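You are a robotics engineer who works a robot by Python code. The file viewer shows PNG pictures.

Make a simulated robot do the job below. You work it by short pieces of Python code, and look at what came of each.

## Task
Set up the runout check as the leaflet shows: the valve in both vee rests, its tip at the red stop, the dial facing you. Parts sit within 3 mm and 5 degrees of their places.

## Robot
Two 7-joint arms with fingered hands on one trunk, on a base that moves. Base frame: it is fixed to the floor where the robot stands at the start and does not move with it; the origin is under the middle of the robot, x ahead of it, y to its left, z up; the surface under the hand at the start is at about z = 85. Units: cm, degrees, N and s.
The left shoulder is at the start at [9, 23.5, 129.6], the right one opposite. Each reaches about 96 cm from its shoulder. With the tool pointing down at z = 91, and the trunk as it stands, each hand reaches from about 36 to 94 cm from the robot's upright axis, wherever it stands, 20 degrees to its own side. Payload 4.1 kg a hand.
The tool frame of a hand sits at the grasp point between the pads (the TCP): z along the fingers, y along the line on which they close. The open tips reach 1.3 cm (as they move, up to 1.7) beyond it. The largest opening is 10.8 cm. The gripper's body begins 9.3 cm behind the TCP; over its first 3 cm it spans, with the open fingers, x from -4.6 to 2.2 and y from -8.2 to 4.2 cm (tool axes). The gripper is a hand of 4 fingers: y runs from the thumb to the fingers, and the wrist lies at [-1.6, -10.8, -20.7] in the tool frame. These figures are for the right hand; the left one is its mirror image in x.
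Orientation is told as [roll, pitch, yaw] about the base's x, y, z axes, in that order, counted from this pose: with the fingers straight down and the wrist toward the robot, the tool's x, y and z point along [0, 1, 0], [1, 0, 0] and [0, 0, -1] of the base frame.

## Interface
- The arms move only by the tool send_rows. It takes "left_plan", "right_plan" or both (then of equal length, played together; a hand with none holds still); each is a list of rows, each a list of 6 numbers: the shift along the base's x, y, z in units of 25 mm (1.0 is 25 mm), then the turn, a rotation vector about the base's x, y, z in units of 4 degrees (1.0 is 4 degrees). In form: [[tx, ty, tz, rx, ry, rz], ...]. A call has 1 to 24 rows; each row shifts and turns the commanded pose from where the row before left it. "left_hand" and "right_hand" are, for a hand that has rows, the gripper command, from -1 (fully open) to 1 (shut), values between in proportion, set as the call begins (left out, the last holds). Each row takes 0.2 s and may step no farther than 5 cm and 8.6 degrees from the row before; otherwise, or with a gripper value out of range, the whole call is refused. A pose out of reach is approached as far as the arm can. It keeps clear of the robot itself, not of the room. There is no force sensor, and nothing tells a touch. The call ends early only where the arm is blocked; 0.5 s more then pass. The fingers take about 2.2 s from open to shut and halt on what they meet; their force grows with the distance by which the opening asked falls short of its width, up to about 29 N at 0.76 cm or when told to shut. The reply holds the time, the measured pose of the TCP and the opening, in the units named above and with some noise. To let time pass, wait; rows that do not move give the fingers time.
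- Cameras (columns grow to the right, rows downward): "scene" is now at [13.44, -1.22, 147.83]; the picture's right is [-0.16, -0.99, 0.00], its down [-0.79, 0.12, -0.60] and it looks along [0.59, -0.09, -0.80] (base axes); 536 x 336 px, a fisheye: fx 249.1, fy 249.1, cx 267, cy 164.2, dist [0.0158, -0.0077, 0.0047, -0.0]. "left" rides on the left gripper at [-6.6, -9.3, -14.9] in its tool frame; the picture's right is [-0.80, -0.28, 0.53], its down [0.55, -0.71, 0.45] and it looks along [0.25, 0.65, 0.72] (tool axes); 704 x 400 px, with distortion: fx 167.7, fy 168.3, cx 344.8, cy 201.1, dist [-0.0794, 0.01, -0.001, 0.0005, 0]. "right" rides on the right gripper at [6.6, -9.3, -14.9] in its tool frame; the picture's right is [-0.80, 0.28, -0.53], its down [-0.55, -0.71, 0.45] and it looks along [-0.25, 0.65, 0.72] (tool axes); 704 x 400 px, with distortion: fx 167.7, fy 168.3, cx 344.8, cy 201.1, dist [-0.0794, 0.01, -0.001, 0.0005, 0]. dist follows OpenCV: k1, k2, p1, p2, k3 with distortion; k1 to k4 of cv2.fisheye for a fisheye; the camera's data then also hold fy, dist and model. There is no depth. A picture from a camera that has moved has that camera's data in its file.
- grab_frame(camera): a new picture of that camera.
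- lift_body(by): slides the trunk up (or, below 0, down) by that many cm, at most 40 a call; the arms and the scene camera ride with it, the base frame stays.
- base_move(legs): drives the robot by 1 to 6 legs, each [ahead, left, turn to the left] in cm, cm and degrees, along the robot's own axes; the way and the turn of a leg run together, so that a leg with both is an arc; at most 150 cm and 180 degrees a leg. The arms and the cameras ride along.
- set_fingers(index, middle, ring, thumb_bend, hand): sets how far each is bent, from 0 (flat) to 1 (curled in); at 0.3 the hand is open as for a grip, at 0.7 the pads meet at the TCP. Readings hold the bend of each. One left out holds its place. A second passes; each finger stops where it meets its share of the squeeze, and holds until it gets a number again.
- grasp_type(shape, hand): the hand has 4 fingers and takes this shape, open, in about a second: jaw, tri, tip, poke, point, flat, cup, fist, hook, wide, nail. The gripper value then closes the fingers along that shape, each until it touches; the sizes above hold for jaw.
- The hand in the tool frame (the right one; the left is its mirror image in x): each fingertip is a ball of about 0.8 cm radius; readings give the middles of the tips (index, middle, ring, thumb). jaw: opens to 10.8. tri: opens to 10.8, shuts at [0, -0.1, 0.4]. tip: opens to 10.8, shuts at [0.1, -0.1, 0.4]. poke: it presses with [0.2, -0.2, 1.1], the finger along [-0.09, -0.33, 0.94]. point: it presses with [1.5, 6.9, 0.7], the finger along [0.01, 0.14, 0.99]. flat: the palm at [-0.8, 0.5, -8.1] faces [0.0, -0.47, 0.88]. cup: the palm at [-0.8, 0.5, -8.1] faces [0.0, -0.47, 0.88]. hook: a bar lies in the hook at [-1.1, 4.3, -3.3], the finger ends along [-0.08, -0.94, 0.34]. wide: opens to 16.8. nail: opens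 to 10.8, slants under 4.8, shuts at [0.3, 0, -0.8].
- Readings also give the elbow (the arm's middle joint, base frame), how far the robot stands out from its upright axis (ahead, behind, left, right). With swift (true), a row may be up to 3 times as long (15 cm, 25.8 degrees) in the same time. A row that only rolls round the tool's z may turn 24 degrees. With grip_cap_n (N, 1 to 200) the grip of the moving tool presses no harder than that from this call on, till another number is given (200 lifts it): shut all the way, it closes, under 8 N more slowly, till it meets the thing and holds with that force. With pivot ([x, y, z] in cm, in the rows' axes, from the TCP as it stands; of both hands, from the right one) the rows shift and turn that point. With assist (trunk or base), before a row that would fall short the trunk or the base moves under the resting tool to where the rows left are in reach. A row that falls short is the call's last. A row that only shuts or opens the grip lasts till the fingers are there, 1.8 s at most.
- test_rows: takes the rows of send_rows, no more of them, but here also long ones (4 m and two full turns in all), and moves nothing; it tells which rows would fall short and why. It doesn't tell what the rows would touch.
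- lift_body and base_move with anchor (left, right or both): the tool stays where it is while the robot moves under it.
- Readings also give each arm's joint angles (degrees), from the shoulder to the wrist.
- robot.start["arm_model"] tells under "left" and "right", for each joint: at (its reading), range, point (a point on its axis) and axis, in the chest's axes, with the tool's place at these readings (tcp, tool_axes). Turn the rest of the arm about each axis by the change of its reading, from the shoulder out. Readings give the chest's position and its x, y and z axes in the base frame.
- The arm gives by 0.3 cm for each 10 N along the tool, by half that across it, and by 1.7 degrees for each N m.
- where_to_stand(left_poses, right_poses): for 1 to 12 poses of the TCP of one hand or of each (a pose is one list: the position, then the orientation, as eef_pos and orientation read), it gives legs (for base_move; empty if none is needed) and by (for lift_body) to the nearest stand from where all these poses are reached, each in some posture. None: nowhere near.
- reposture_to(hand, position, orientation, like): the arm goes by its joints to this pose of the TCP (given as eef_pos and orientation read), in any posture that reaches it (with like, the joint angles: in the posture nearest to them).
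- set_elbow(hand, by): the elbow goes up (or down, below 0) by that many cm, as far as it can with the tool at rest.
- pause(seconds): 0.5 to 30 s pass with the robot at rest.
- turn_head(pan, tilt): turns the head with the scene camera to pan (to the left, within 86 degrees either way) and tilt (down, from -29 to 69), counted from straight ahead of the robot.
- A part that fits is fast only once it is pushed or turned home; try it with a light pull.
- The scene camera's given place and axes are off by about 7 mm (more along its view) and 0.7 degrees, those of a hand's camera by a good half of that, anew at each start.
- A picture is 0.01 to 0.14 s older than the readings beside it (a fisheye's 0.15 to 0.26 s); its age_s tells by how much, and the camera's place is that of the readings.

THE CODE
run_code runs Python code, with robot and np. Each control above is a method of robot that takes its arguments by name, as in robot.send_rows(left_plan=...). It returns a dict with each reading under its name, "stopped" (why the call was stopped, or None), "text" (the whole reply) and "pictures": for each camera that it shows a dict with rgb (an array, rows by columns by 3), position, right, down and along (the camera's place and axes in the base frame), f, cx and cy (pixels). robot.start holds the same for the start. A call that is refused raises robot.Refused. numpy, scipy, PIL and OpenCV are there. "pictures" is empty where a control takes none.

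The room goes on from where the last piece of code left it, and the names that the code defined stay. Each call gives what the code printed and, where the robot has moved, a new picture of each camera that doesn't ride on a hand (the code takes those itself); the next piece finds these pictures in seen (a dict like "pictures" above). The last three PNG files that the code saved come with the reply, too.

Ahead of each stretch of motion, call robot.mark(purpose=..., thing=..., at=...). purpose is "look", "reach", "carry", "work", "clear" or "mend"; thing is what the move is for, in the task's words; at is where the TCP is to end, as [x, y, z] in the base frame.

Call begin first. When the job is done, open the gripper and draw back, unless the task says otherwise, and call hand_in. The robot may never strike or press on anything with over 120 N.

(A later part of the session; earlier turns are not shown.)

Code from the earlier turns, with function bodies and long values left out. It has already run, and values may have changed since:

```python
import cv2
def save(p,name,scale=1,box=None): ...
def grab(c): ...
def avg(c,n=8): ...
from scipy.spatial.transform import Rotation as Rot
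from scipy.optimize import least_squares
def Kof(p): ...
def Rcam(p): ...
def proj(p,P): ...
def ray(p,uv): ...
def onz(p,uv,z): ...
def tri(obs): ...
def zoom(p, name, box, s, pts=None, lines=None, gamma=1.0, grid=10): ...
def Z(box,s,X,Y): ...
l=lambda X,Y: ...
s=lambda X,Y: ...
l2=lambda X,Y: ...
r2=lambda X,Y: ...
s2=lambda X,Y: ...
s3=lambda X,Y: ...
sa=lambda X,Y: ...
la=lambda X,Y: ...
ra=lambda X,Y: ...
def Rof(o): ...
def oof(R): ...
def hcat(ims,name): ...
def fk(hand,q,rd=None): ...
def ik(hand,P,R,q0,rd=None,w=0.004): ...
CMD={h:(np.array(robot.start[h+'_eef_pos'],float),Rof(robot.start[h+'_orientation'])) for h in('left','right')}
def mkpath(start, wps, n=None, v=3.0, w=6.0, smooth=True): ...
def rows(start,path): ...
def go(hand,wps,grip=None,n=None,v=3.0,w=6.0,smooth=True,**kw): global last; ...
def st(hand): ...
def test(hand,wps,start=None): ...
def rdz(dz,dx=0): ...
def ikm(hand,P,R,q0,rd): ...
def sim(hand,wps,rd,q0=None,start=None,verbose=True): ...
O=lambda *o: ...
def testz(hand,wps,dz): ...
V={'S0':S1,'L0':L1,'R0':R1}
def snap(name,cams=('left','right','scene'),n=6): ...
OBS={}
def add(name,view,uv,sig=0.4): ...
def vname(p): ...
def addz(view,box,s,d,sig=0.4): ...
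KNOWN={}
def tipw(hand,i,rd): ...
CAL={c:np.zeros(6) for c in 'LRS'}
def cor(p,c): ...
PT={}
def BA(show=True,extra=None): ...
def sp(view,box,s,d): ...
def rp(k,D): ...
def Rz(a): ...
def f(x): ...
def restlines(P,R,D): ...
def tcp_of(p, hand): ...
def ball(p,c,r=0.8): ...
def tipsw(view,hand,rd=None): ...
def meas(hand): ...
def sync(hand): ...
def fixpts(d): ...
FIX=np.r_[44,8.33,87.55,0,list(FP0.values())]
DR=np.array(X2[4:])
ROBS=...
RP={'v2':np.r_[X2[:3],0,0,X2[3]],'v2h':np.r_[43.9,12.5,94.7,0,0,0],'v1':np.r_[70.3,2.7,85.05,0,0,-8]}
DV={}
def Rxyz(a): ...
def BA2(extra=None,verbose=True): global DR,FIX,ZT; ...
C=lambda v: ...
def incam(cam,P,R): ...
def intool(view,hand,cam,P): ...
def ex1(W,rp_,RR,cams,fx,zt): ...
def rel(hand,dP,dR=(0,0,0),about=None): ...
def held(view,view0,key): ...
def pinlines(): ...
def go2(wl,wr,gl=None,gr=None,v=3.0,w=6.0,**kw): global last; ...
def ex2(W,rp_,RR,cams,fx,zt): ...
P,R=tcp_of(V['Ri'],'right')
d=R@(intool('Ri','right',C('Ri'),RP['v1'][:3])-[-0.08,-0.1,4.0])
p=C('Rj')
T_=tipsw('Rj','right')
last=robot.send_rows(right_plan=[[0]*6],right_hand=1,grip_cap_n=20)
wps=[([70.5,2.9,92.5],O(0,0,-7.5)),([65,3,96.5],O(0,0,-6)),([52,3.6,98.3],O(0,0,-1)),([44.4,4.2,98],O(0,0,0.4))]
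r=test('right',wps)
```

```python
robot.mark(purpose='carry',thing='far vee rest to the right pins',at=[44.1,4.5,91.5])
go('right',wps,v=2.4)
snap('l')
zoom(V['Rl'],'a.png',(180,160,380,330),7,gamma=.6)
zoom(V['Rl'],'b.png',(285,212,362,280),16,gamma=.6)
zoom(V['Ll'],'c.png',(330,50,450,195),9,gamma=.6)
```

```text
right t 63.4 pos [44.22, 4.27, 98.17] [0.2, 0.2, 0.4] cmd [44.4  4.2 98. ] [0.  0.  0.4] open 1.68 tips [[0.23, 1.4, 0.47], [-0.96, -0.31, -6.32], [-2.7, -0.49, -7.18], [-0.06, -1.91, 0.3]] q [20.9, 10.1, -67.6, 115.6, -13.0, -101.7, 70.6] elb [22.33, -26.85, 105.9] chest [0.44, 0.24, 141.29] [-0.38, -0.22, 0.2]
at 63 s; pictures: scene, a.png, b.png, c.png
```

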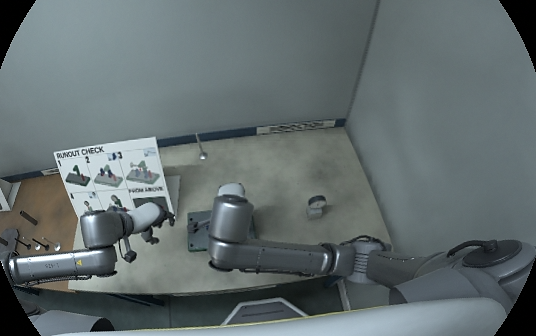

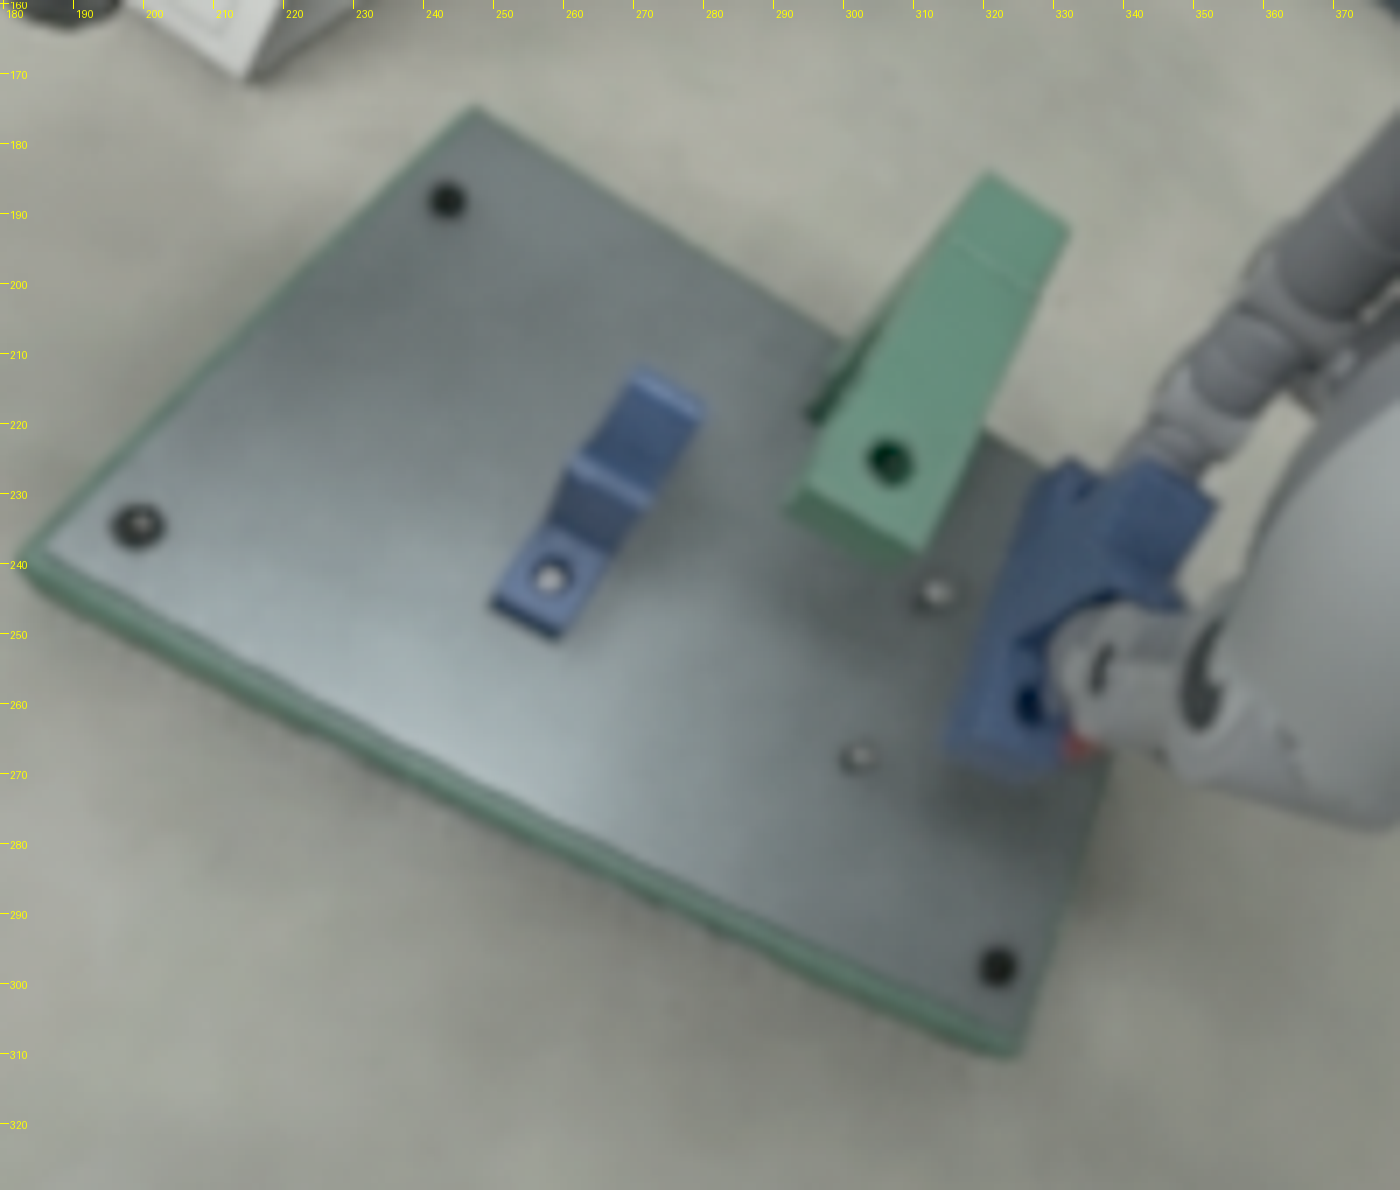

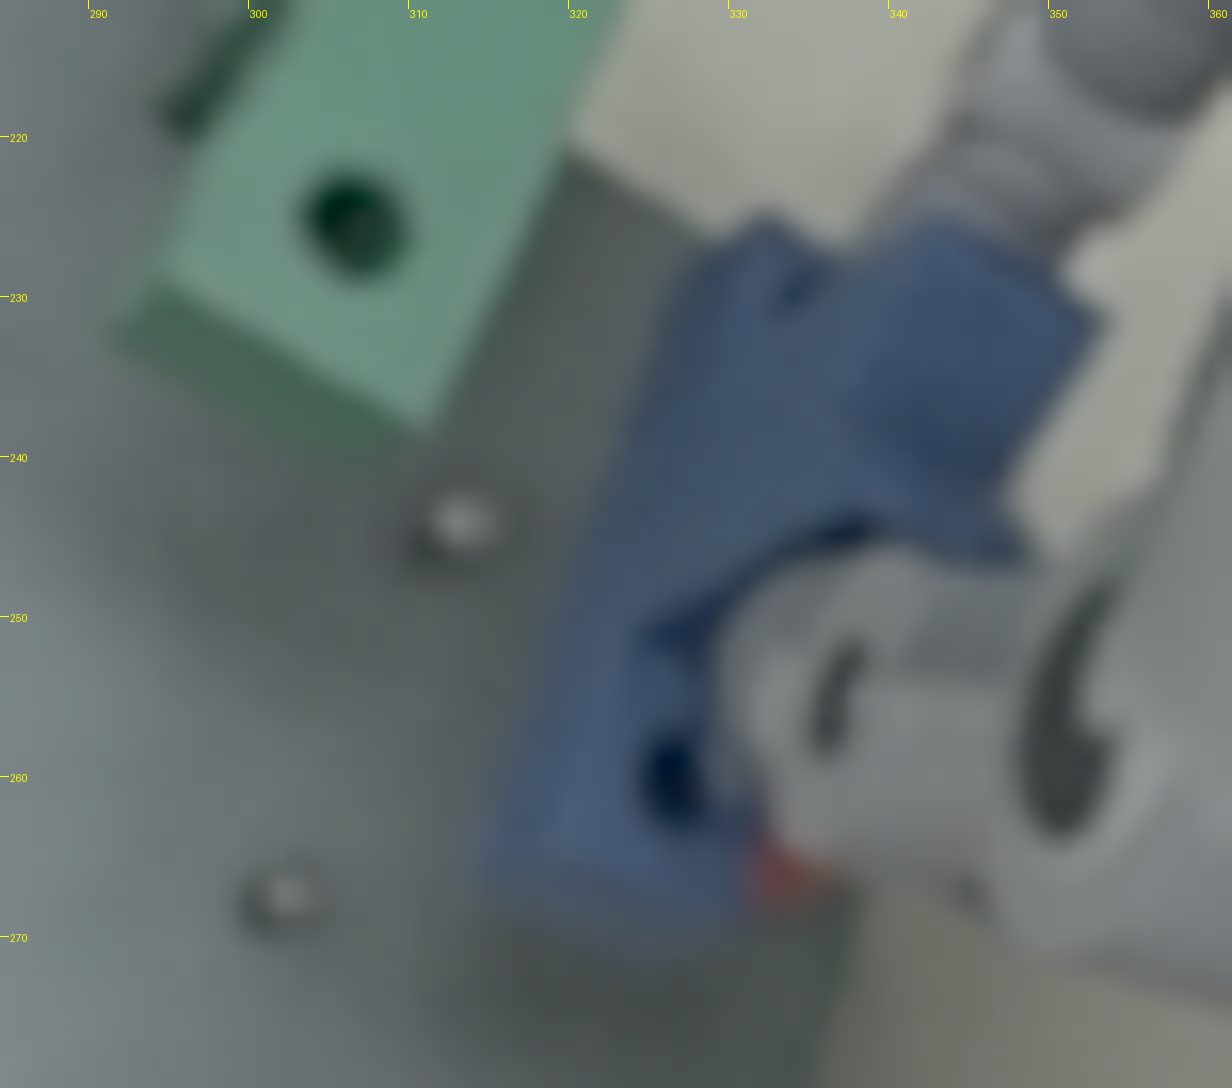

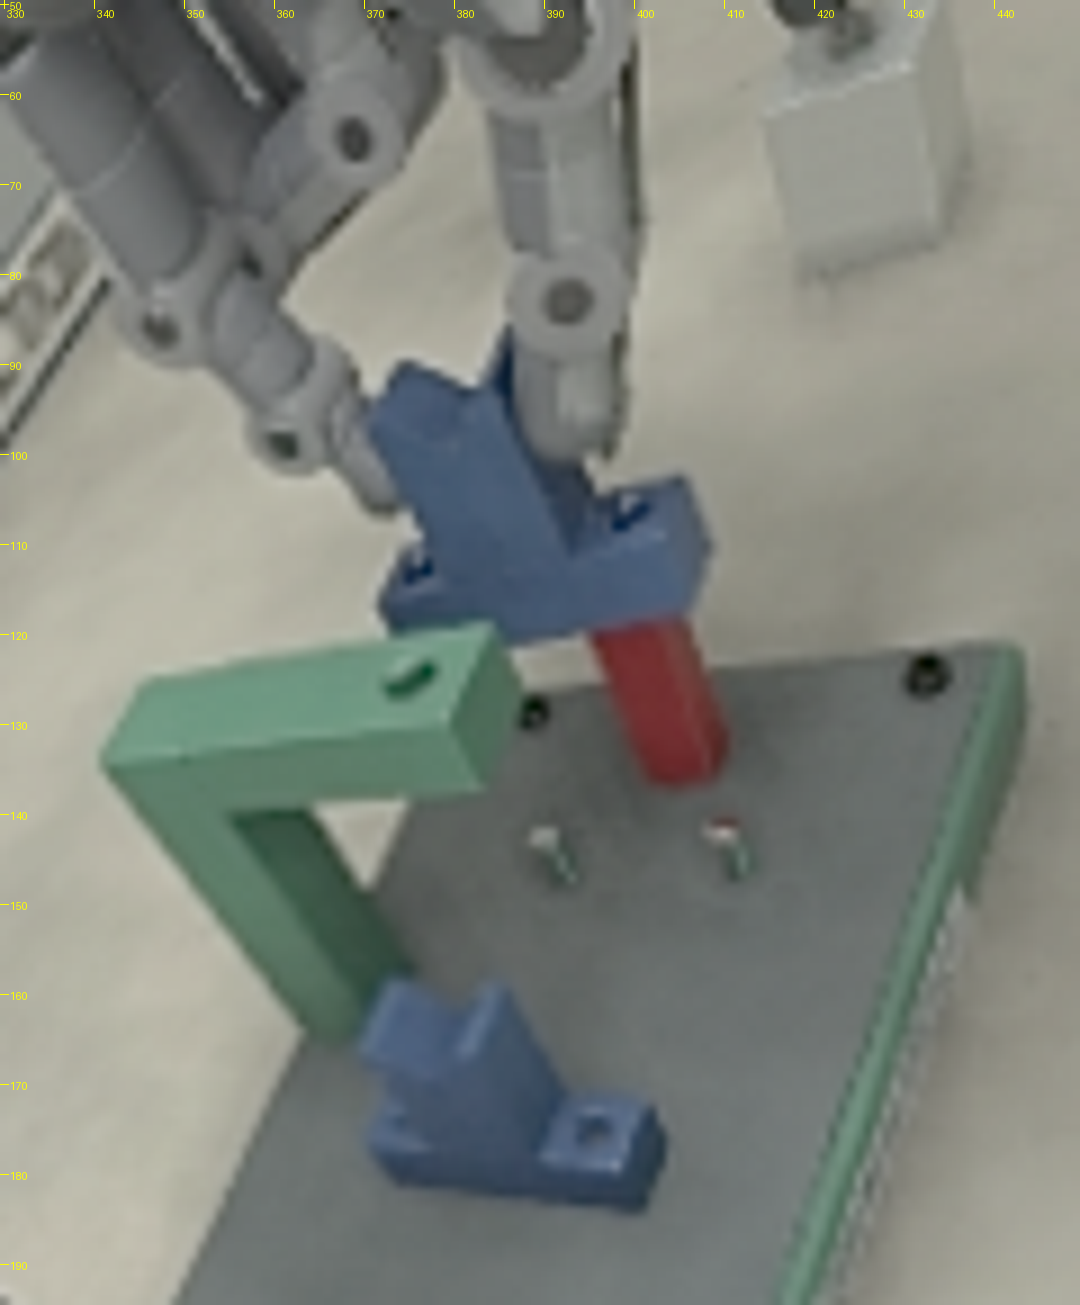

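```python
addz('Rl',(180,160),7,dict(screwFL=(447,201),screwNL=(137,527),screwNR=(997,967),hole=(890,463),armFL=(988,167),armFR=(1076,231),armNL=(803,483),armNR=(922,551),armNLb=(781,513)),0.35)
addz('Rl',(285,212),16,dict(pinFRb=(432,545),pinNRb=(268,912),pinFRt=(482,512),pinNRt=(308,885)),0.6)
addz('Ll',(330,50),9,dict(screwFR=(534,713),screwNR=(927,676),hole=(411,678),armNL=(447,730),armNR=(494,620),armNLb=(484,793),armFL=(97,765),armFR=(145,680),pinNRb=(738,866),pinFRb=(565,872)),0.35)
ROBS['v2p']+=sp('Rl',(180,160),7,{('h',-1):(551,577),('f',-1,1,0):(485,606),('f',-1,-1,0):(556,644),('t',1,1,2):(645,362),('t',1,-1,2):(712,403)})
ROBS['v2p']+=sp('Ll',(330,50),9,{('f',-1,1,0):(644,1215),('f',-1,-1,0):(670,1142),('h',-1):(592,1130),('f',1,1,0):(395,1185),('t',1,1,2):(356,1048)})
ROBS['v1']+=sp('Rj',(308,212),13,{('f',-1,1,0):(82,688),('f',-1,-1,0):(232,765),('h',-1):(251,622),('t',-1,-1,2):(566,485),('t',1,-1,2):(628,262),('t',1,1,2):(490,167),('f',1,1,1):(360,160),('f',1,1,0):(288,212),('t',-1,1,1):(225,495)})
ROBS['v1h']=sp('Rl',(285,212),16,{('f',-1,1,0):(465,885),('f',-1,-1,0):(650,970),('h',-1):(680,780),('t',1,-1,2):(1115,315),('t',1,1,2):(945,205),('f',1,1,1):(768,203),('f',1,1,0):(685,262)})
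ROBS['v1h']+=sp('Ll',(330,50),9,{('f',-1,-1,1):(684,474),('f',-1,-1,0):(716,547),('f',-1,1,0):(692,608),('h',-1):(627,511),('f',1,1,1):(375,601),('t',1,1,2):(364,420),('t',1,-1,2):(405,357),('t',-1,1,1):(572,556)})
RP['v1h']=np.r_[44.1,4.3,94.2,0,0,1]
def ex3(W,rp_,RR,cams,fx,zt):
    a=intool('Rj','right',cams['Rj'],rp_['v1'][:3]);b=intool('Rl','right',cams['Rl'],rp_['v1h'][:3])
    return np.r_[ex2(W,rp_,RR,cams,fx,zt),(a[2]-b[2])/.08,rp_['v1h'][3:5]/2]
BA2(ex3)
print(intool('Rj','right',C('Rj'),RP['v1'][:3]),intool('Rl','right',C('Rl'),RP['v1h'][:3]),'target',(PT['pinNRb']+PT['pinFRb'])/2)
ln=restlines(RP['v1h'][:3],Rxyz(RP['v1h'][3:]),DR)+pinlines()
hcat([zoom(C('Rl'),None,(295,212,362,280),12,gamma=.6,lines=ln),zoom(C('Ll'),None,(360,80,420,155),12,gamma=.6,lines=ln)],'a.png')
```

```text
L00 rms 0.34 [ 0.05  0.02  0.01 -0.01  0.09 -0.02] []
La rms 0.37 [-0.01 -0.03  0.02  0.03  0.01  0.08] [('armFL', [-0.2, 1.2])]
Lb rms 0.32 [-0.06 -0.02 -0.01  0.05 -0.13  0.05] [(('v2', ('f', -1, -1, 1)), [-0.4, 0.9])]
Lc rms 0.31 [ 0.03 -0.   -0.04 -0.    0.04 -0.03] []
Le rms 0.28 [ 0.03  0.06  0.04 -0.06  0.01  0.03] []
Lf rms 0.17 [ 0.   -0.01 -0.01  0.12  0.05 -0.05] []
Lh rms 0.37 [ 0.   -0.02 -0.06  0.03  0.04 -0.08] [('redFL', [0.8, -0.9]), ('armNRb', [-0.9, 1.2])]
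Li rms 0.24 [-0.02 -0.01  0.05 -0.02 -0.05  0.06] []
Ll rms 0.26 [-0.01  0.02 -0.01 -0.05 -0.05 -0.01] [(('v1h', ('t', 1, -1, 2)), [-1.0, -0.0])]
R00 rms 0.59 [ 0.05  0.01 -0.01 -0.06  0.04 -0.06] [('pinFRb', [-2.2, 0.2]), ('pinFRt', [0.8, -1.7])]
Ri rms 0.26 [-0.03  0.02  0.   -0.02 -0.05  0.07] []
Rj rms 0.26 [ 0.02 -0.02  0.    0.06  0.03 -0.  ] []
Rl rms 0.32 [-0.02 -0.02 -0.01  0.04  0.05 -0.  ] []
S00 rms 0.42 [ 0.01 -0.   -0.    0.   -0.03 -0.05] [('v2holeR', [-2.1, -0.1])]
{'L': array([ 0.24, -0.08, -0.22,  0.17,  0.06,  0.08]), 'R': array([ 0.3 , -0.43, -0.62,  0.05,  0.23,  0.03]), 'S': array([ 0.32, -0.06, -0.3 ,  0.01, -0.26, -0.59])}
FIX [44.06  8.19 87.55  0.41] [0.06 0.05 0.1  0.1 ] {'py': 3.7, 'px': 2.0, 'sx': 4.5, 'sR': -8.6, 'sL': 10.38, 'sz': 0.13, 'H': 8.91, 'aw': 1.07, 'an': -1.08, 'af': 6.6, 'at': 1.5, 'rx': 0.77, 'rL': -6.15, 'rR': -7.27, 'rH': 5.28, 'pH': 1.57}
DR [2.75 0.78 1.51 1.16 4.88] ZT 85.11811738471363
v2 [ 38.31 -17.07  85.12  -0.     0.01 -70.77] [0.06 0.07 0.11 0.1  0.1  0.34]
v2h [43.97 12.35 94.58  0.12  0.52 -1.71] [0.08 0.05 0.13 0.62 0.64 0.54]
v1 [70.43  2.68 85.12 -0.01  0.01 -7.79] [0.08 0.07 0.11 0.1  0.1  0.43]
v2p [44.04 11.89 87.56  0.12  0.04  0.34] [0.06 0.06 0.11 0.49 0.49 0.51]
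v1h [43.84  4.23 94.3   0.24  1.29  3.32] [0.07 0.07 0.11 0.71 0.61 0.68]
vtip [76.96 15.02 97.95]
vhead [76.95 15.03 85.18]
v1hole [68.47  2.96 86.75]
v2holeR [ 38.87 -18.87  86.36]
leafBack [68.49 23.98 85.26]
sign [84.45 -7.57 86.11]
postNRb [48.66  7.12 87.68]
v2holeL [ 37.66 -15.07  86.79]
dialhub [ 45.4  -22.03  93.61]
holdNL [ 44.33 -20.22  84.9 ]
holdNLt [ 44.27 -19.96  89.99]
holdNRt [ 44.37 -23.9   89.82]
rIdx [ 69.32 -24.89 115.86]
rTh [ 57.1  -25.59 115.9 ]
rIdx_i [73.55  2.05 93.26]
lIdx_i [43.4  22.44 96.19]
[ 0.06 -0.15  3.86] [ 0.18 -0.37  3.86] target [44.09  4.48 87.55]
at 63 s; pictures: a.png
```

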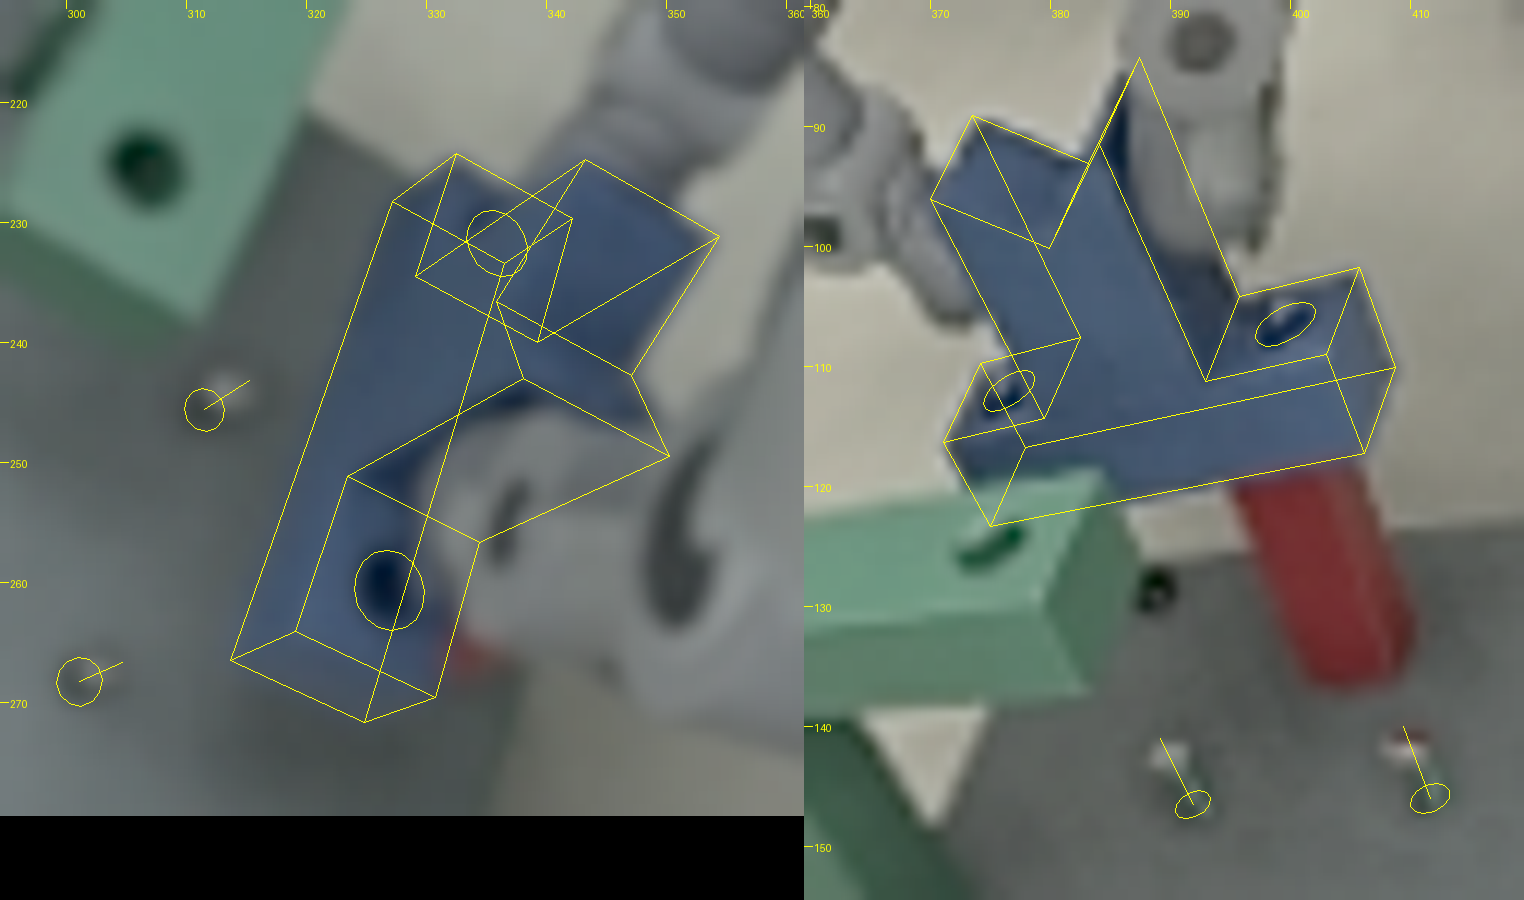

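```python
Pm,Rm=meas('right');ab=RP['v1h'][:3]-Pm+CMD['right'][0]
dR=(-0.1,-1.0,-2.9)
go('right',[rel('right',[0.25,0.25,-2.4],dR,ab),rel('right',[0.25,0.25,-4.7],dR,ab)],v=1.3)
snap('m',('right','left'))
zoom(V['Rm'],'a.png',(170,150,370,330),7,gamma=.6)
zoom(V['Rm'],'b.png',(295,205,362,280),16,gamma=.5)
zoom(V['Lm'],'c.png',(360,95,440,165),16,gamma=.6)
```

```text
right t 64.7 pos [44.39, 4.24, 93.54] [-0.3, -1.0, -2.4] cmd [44.57  4.44 93.31] [-0.08 -1.   -2.5 ] open 1.68 tips [[0.23, 1.4, 0.47], [-0.96, -0.31, -6.32], [-2.7, -0.49, -7.18], [-0.06, -1.91, 0.3]] q [18.9, 10.5, -69.8, 108.4, -16.6, -95.8, 75.7] elb [21.29, -27.38, 105.28] chest [0.42, 0.23, 141.18] [-0.38, -0.22, 0.2]
at 65 s; pictures: scene, a.png, b.png, c.png
```

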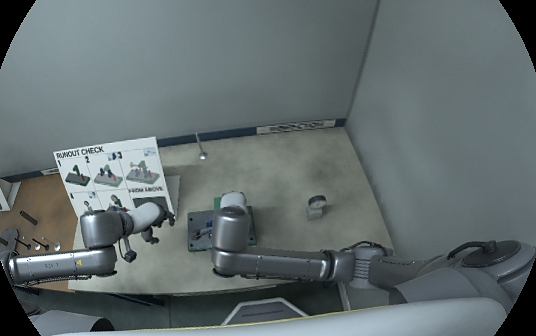

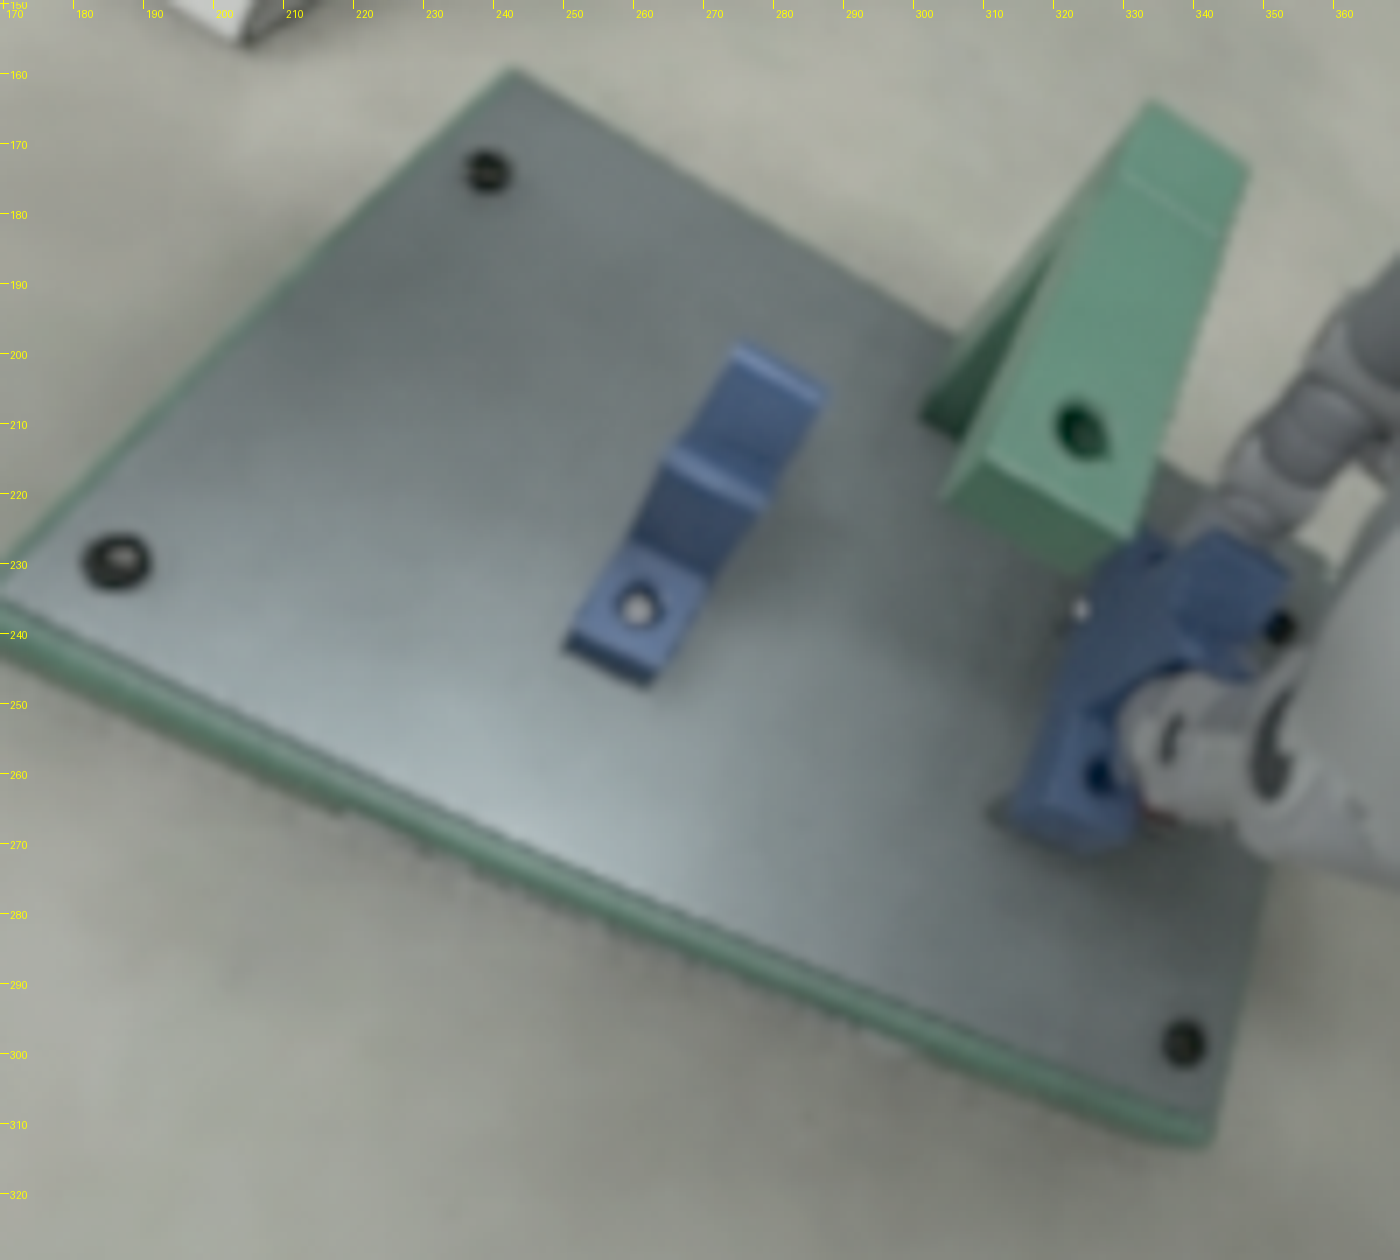

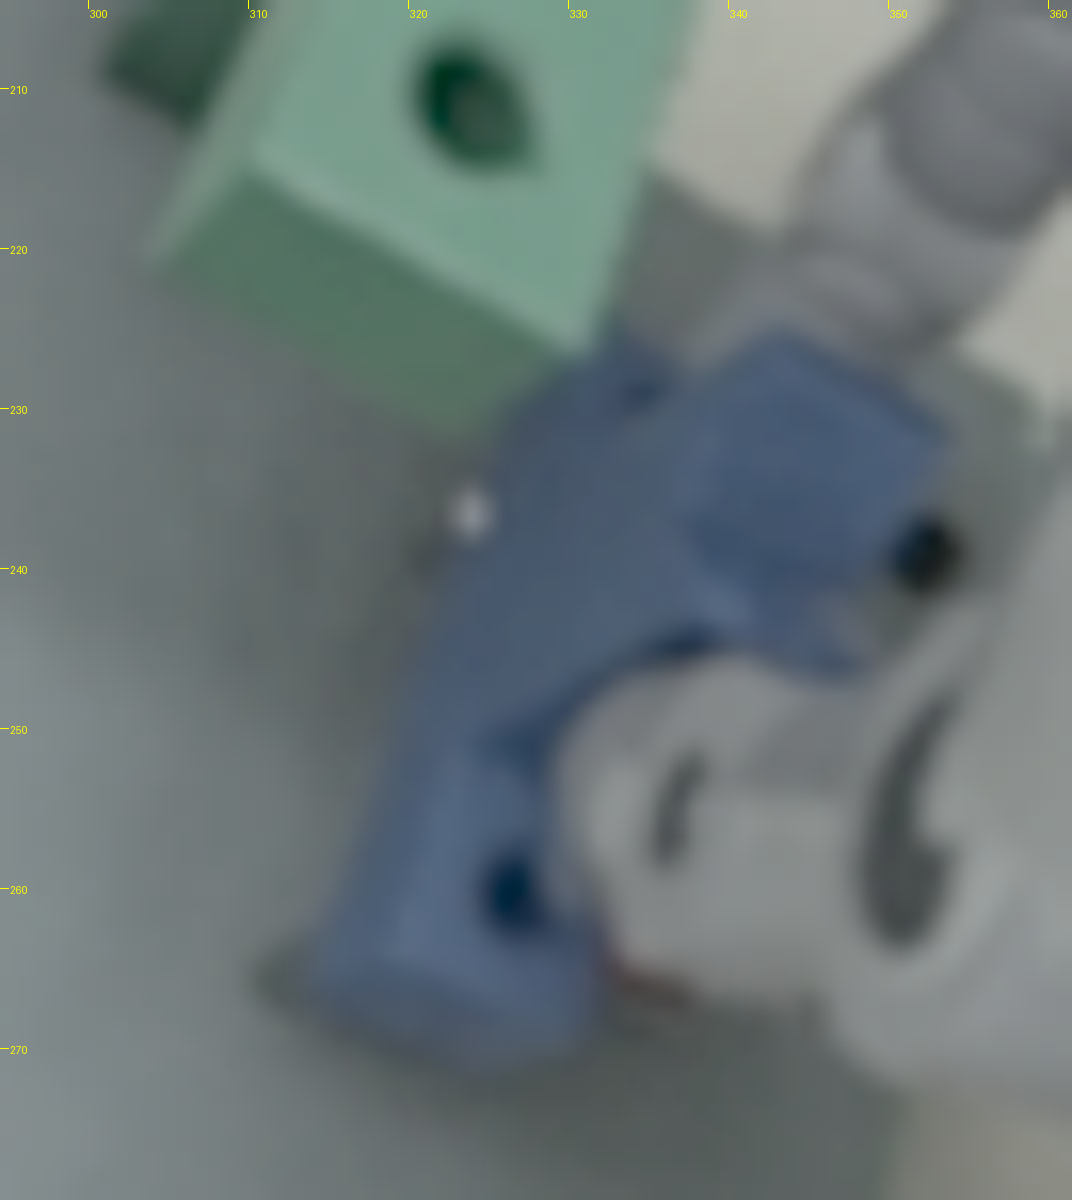

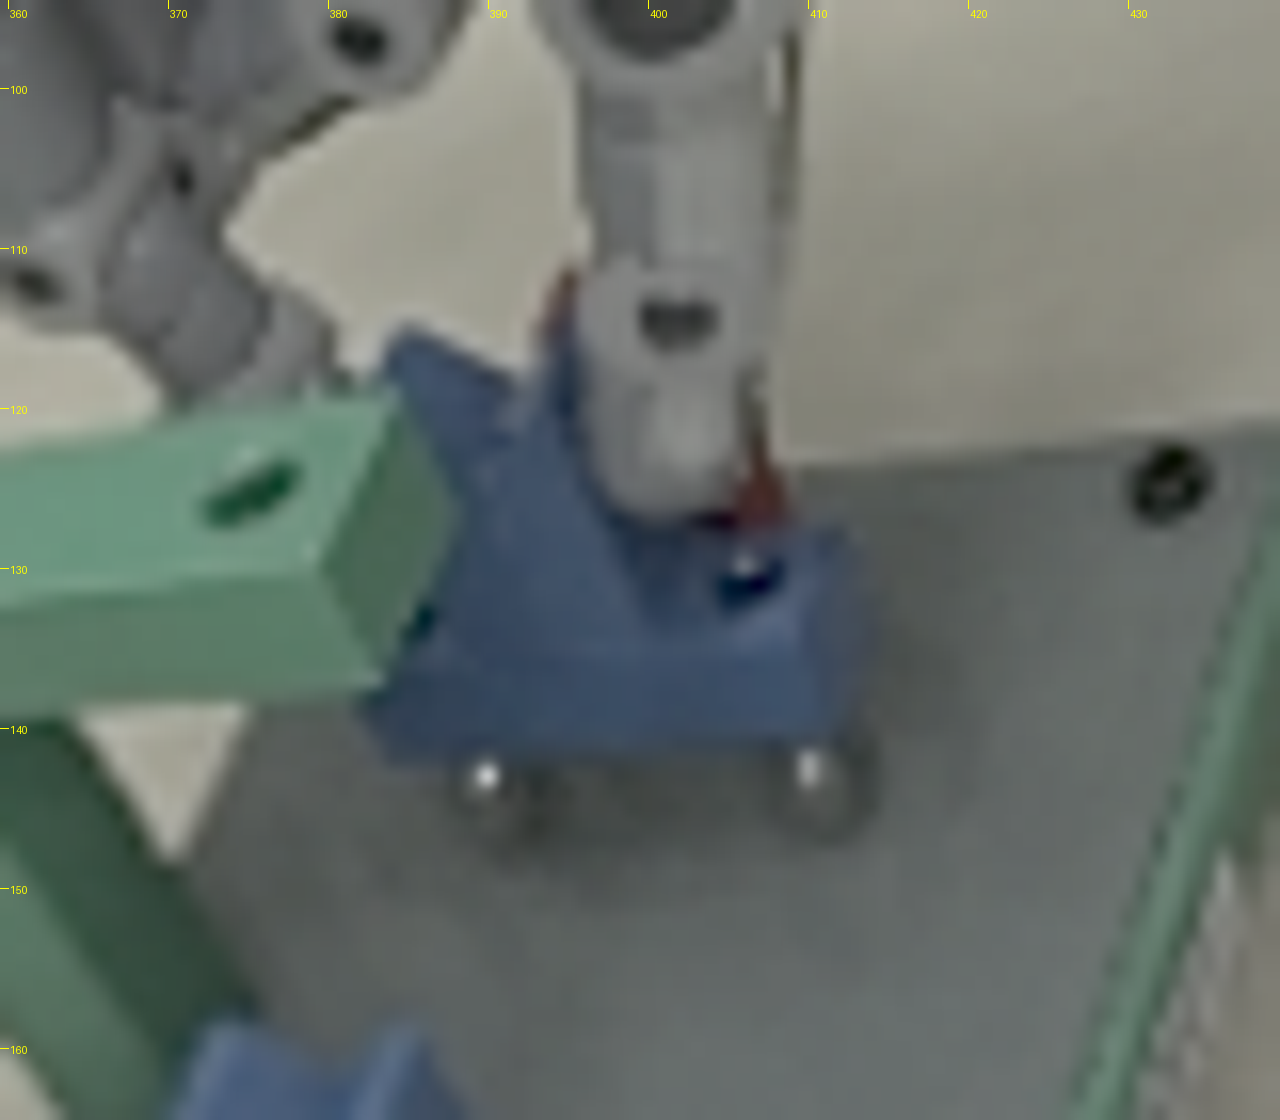

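```python
addz('Rm',(170,150),7,dict(screwFL=(488,172),screwNL=(117,563),screwNR=(1184,1043),hole=(1083,431),armFL=(1151,94),armFR=(1256,170),armNL=(988,450),armNR=(1135,542),armNLb=(938,499),screwFR=(1280,628)),0.35)
addz('Rm',(295,205),16,dict(pinNRb=(288,972)),0.6)
addz('Lm',(360,95),16,dict(screwNR=(1169,483),hole=(252,492),armNL=(318,575),armNR=(402,385),armNLb=(385,690),armNRb=(462,505)),0.3)
for k in('screwNL','screwFL'):
    add(k,'Lm',OBS[k]['Li'][0]+[-0.2,-0.35],0.5)
ROBS['v2p']+=sp('Rm',(170,150),7,{('h',-1):(640,606),('f',-1,1,0):(558,652),('f',-1,-1,0):(648,693),('t',1,1,2):(742,334),('t',1,-1,2):(835,387)})
ROBS['v1m']=sp('Lm',(360,95),16,{('f',-1,-1,1):(840,520),('f',-1,1,0):(845,735),('f',1,1,0):(385,770),('h',-1):(750,582),('t',1,-1,2):(405,315),('t',-1,1,1):(650,652),('f',-1,1,1):(803,645)})
RP['v1m']=np.r_[44.1,4.4,89.6,0,0,0.4]
def ex4(W,rp_,RR,cams,fx,zt):
    a,A=incam(cams['Rl'],rp_['v1h'][:3],RR['v1h']);b,B=incam(cams['Rm'],rp_['v1m'][:3],RR['v1m'])
    return np.r_[ex3(W,rp_,RR,cams,fx,zt),(a-b)/.015,np.degrees(Rot.from_matrix(A@B.T).as_rotvec())/.15]
BA2(ex4,verbose=False);print(RP['v1m'],RP['v1h'],'target',(PT['pinNRb']+PT['pinFRb'])/2,FIX[3],DV['Rm'],DV['Lm'])
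ln=restlines(RP['v1m'][:3],Rxyz(RP['v1m'][3:]),DR)+pinlines()
hcat([zoom(C('Rm'),None,(300,212,362,280),12,gamma=.6,lines=ln),zoom(C('Lm'),None,(370,100,425,155),14,gamma=.6,lines=ln)],'a.png')
```

```text
[44.18  4.19 89.5  -0.14  0.04  0.64] [43.83  4.24 94.31  0.37  1.19  3.61] target [44.08  4.49 87.58] 0.4456244229946585 [-0.05  0.03 -0.01 -0.    0.05 -0.02] [-0.02  0.01  0.01 -0.05  0.01 -0.03]
at 65 s; pictures: a.png
```

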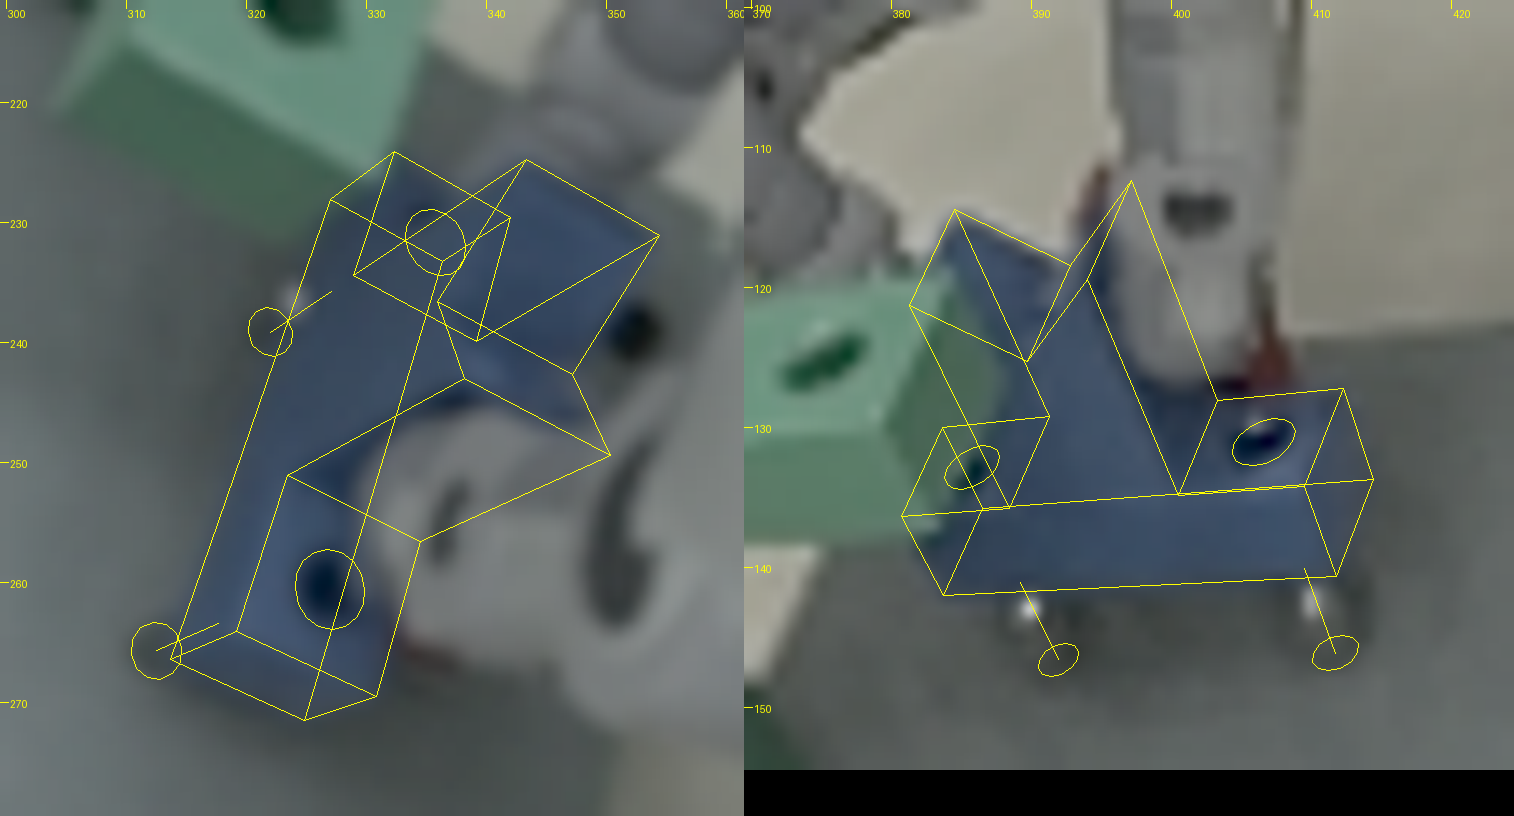

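```python
go('right',[rel('right',[-0.1,0.3,-0.1],(0,0,-0.2))],n=2)
snap('n',('right','left'))
def track(v0,v1,uv,h=6,s=8):
    # sub-pixel shift of the patch at uv from view v0 to v1
    a=cv2.cvtColor(V[v0]['rgb'],cv2.COLOR_RGB2GRAY).astype(np.float32);b=cv2.cvtColor(V[v1]['rgb'],cv2.COLOR_RGB2GRAY).astype(np.float32)
    uv=np.array(uv,float);g=uv
    return uv
def trk(v0,v1,uv0,guess,h=5,m=4):
    s=8;a=V[v0]['rgb'].astype(np.float32);b=V[v1]['rgb'].astype(np.float32)
    def patch(im,c,h):
        n=2*h*s+1;M=np.array([[1/s,0,c[0]-h],[0,1/s,c[1]-h]],np.float32)
        return cv2.warpAffine(im,M,(n,n),flags=cv2.INTER_CUBIC|cv2.WARP_INVERSE_MAP)
    r=cv2.matchTemplate(patch(b,guess,h+m),patch(a,uv0,h),cv2.TM_CCOEFF_NORMED);_,mx,_,loc=cv2.minMaxLoc(r)
    return np.array(guess)+np.array(loc)/s-m,mx
def transfer(v0,v1,keys=None,th=0.9):
    for k in (keys or list(OBS)):
        if v0 in OBS[k] and k in PT and k not in KNOWN:
            uv0,sg=OBS[k][v0];g=uv0+proj(C(v1),PT[k])[0]-proj(C(v0),PT[k])[0];uv,sc=trk(v0,v1,uv0,g)
            if sc>th: add(k,v1,uv,sg)
            print(k,np.round(uv-g,1),round(sc,2),end='; ')
    print()
def pnp(view):
    ks=[k for k in OBS if view in OBS[k] and k in PT and k not in KNOWN]
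    def f(d): 
        c=cor(V[view],CAL[view[0]]+d);return np.r_[np.concatenate([(proj(c,PT[k])[0]-OBS[k][view][0])/OBS[k][view][1] for k in ks]),d[:3]/.08,d[3:]/.2]
    s_=least_squares(f,np.zeros(6),loss='soft_l1');DV[view]=s_.x;print(view,len(ks),s_.x,'rms',np.sqrt((s_.fun**2).mean()))
transfer('Rm','Rn');pnp('Rn');transfer('Lm','Ln');pnp('Ln')
P,R=held('Rn','Rm','v1m');print(P,Rot.from_matrix(R).as_euler('xyz',degrees=True))
ln=restlines(P,R,DR)+pinlines()
hcat([zoom(C('Rn'),None,(300,212,362,280),12,gamma=.6,lines=ln),zoom(C('Ln'),None,(370,100,425,155),14,gamma=.6,lines=ln)],'a.png')
```

```text
right t 65.4 pos [44.27, 4.65, 93.33] [-0.2, -1.0, -2.4] cmd [44.47  4.74 93.21] [-0.08 -1.   -2.7 ] open 1.68 tips [[0.23, 1.4, 0.47], [-0.96, -0.31, -6.32], [-2.7, -0.49, -7.18], [-0.06, -1.91, 0.3]] q [18.9, 9.9, -70.0, 108.0, -16.8, -95.8, 75.8] elb [21.0, -26.99, 105.69] chest [0.4, 0.24, 141.18] [-0.38, -0.22, 0.2]
screwFR [-0.8 -0.6] 0.94; screwFL [-0.6  0.2] 0.99; screwNR [0.2 0.4] 1.0; pinNRb [-1.4  0.5] 0.92; hole [-0.1  0.2] 0.99; armNL [-0.6  0. ] 0.99; armNR [-0.5 -0.2] 0.95; armFR [-0.2 -0.2] 1.0; armFL [-0.5 -0.1] 0.99; armNLb [-0.2  0.5] 0.95; screwNL [-0.8  0.6] 0.99; 
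Rn 11 [-0.02 -0.02  0.02 -0.03  0.19  0.15] rms 0.9756695285746009
screwFL [ 0.1 -0.1] 1.0; screwNR [ 0.2 -0.1] 0.99; hole [ 0.2 -0.3] 0.98; armNL [ 0.2 -0.2] 0.99; armNR [0.1 1.4] 0.94; armNRb [0.2 0.4] 0.91; armNLb [0.1 0.2] 0.9; screwNL [ 0.1 -0.1] 0.99; 
Ln 8 [-0.02 -0.01 -0.03 -0.04 -0.02 -0.03] rms 0.8856546101798202
[44.01  4.63 89.55] [-0.21  0.01  0.6 ]
at 65 s; pictures: scene, a.png
```

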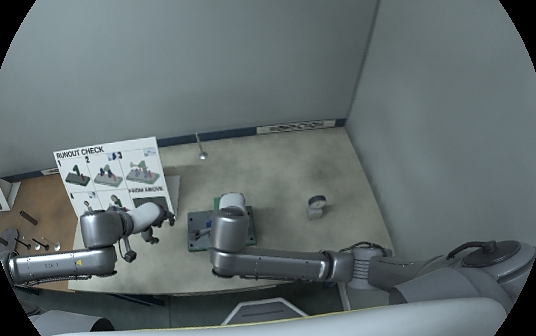

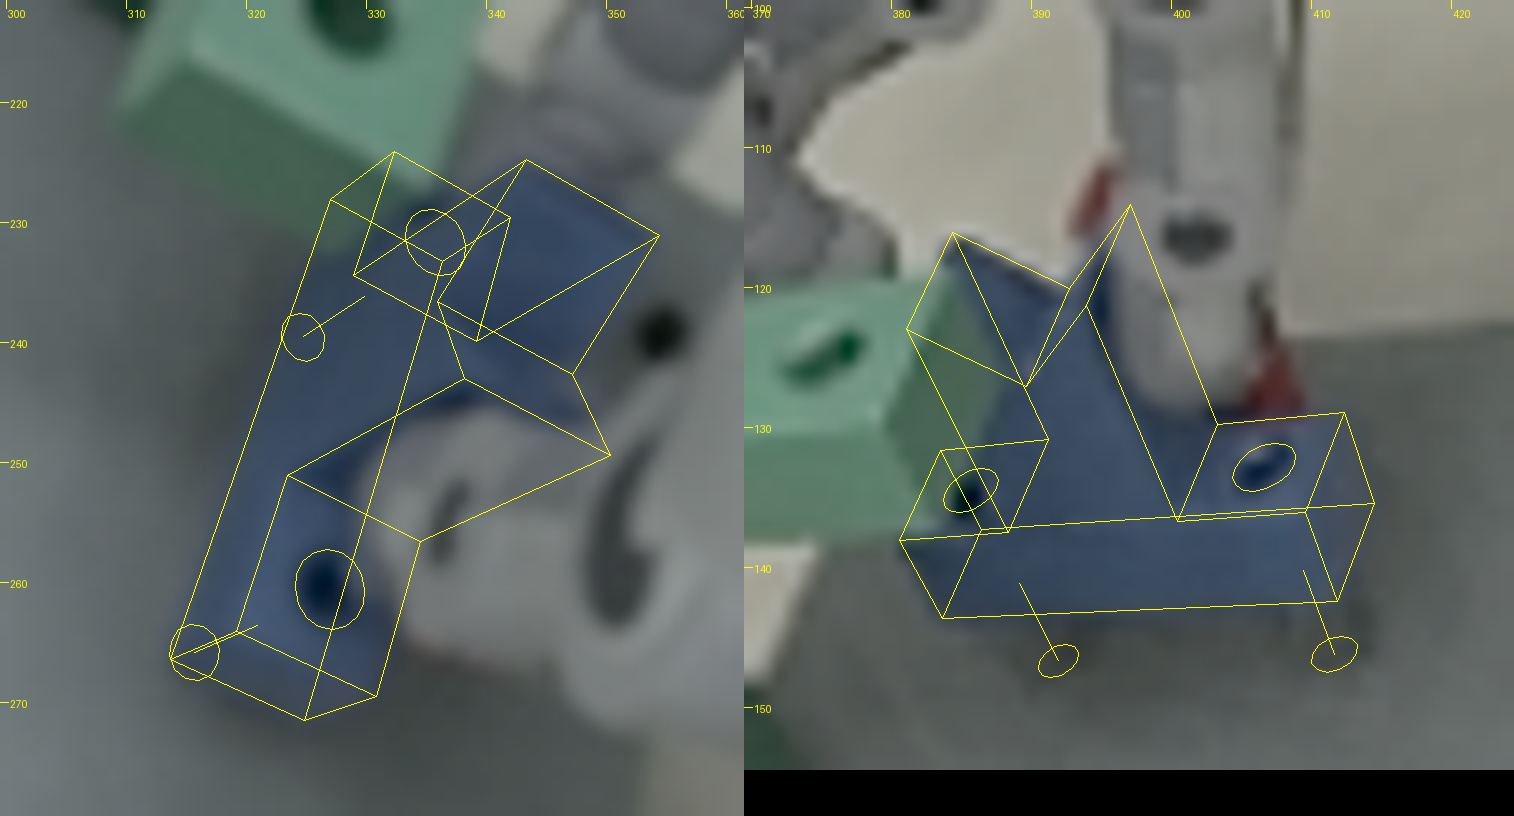

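```python
go('right',[rel('right',[0.06,-0.04,-1.1])],n=4)
snap('o',('right','left'))
transfer('Rn','Ro',['screwFR','screwFL','screwNR','screwNL','hole','armNL','armFL','armFR']);pnp('Ro');transfer('Ln','Lo');pnp('Lo')
P,R=held('Ro','Rm','v1m');print(P,Rot.from_matrix(R).as_euler('xyz',degrees=True))
ln=restlines(P,R,DR)+pinlines()
hcat([zoom(C('Ro'),None,(300,212,362,280),12,gamma=.6,lines=ln),zoom(C('Lo'),None,(370,105,425,160),14,gamma=.6,lines=ln)],'a.png')
```

```text
right t 66.7 pos [44.32, 4.59, 92.13] [-0.2, -1.0, -2.4] cmd [44.53  4.7  92.11] [-0.08 -1.   -2.7 ] open 1.68 tips [[0.25, 1.34, 0.42], [-0.96, -0.31, -6.32], [-2.7, -0.49, -7.18], [-0.06, -1.91, 0.3]] q [18.4, 10.2, -70.2, 106.4, -17.2, -93.9, 76.4] elb [20.6, -27.11, 105.35] chest [0.4, 0.23, 141.18] [-0.38, -0.22, 0.2]
screwFR [-3.   0.5] 0.84; screwFL [-0.1  0.1] 0.99; screwNR [-0.1 -0.2] 0.99; screwNL [-0.1  0.2] 0.96; hole [ 0.  -0.1] 0.99; armNL [-0.1 -0.4] 0.98; armFL [-0.2 -0.1] 0.99; armFR [-0.2  0. ] 0.99; 
Ro 7 [-0.    0.02 -0.    0.02  0.04  0.14] rms 0.8626098003126283
screwFL [ 0.1 -0.1] 1.0; screwNR [0.1 0. ] 1.0; hole [0.2 0. ] 0.98; armNL [0.2 0.1] 0.99; armNR [-1.1  3.4] 0.81; armNRb [-0.6  2.5] 0.74; armNLb [2.  3.9] 0.8; screwNL [0.1 0. ] 0.99; 
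Lo 5 [-0.01 -0.   -0.02 -0.05 -0.   -0.03] rms 0.44553866108799245
[44.11  4.52 88.3 ] [-0.15  0.02  0.65]
at 67 s; pictures: scene, a.png
```

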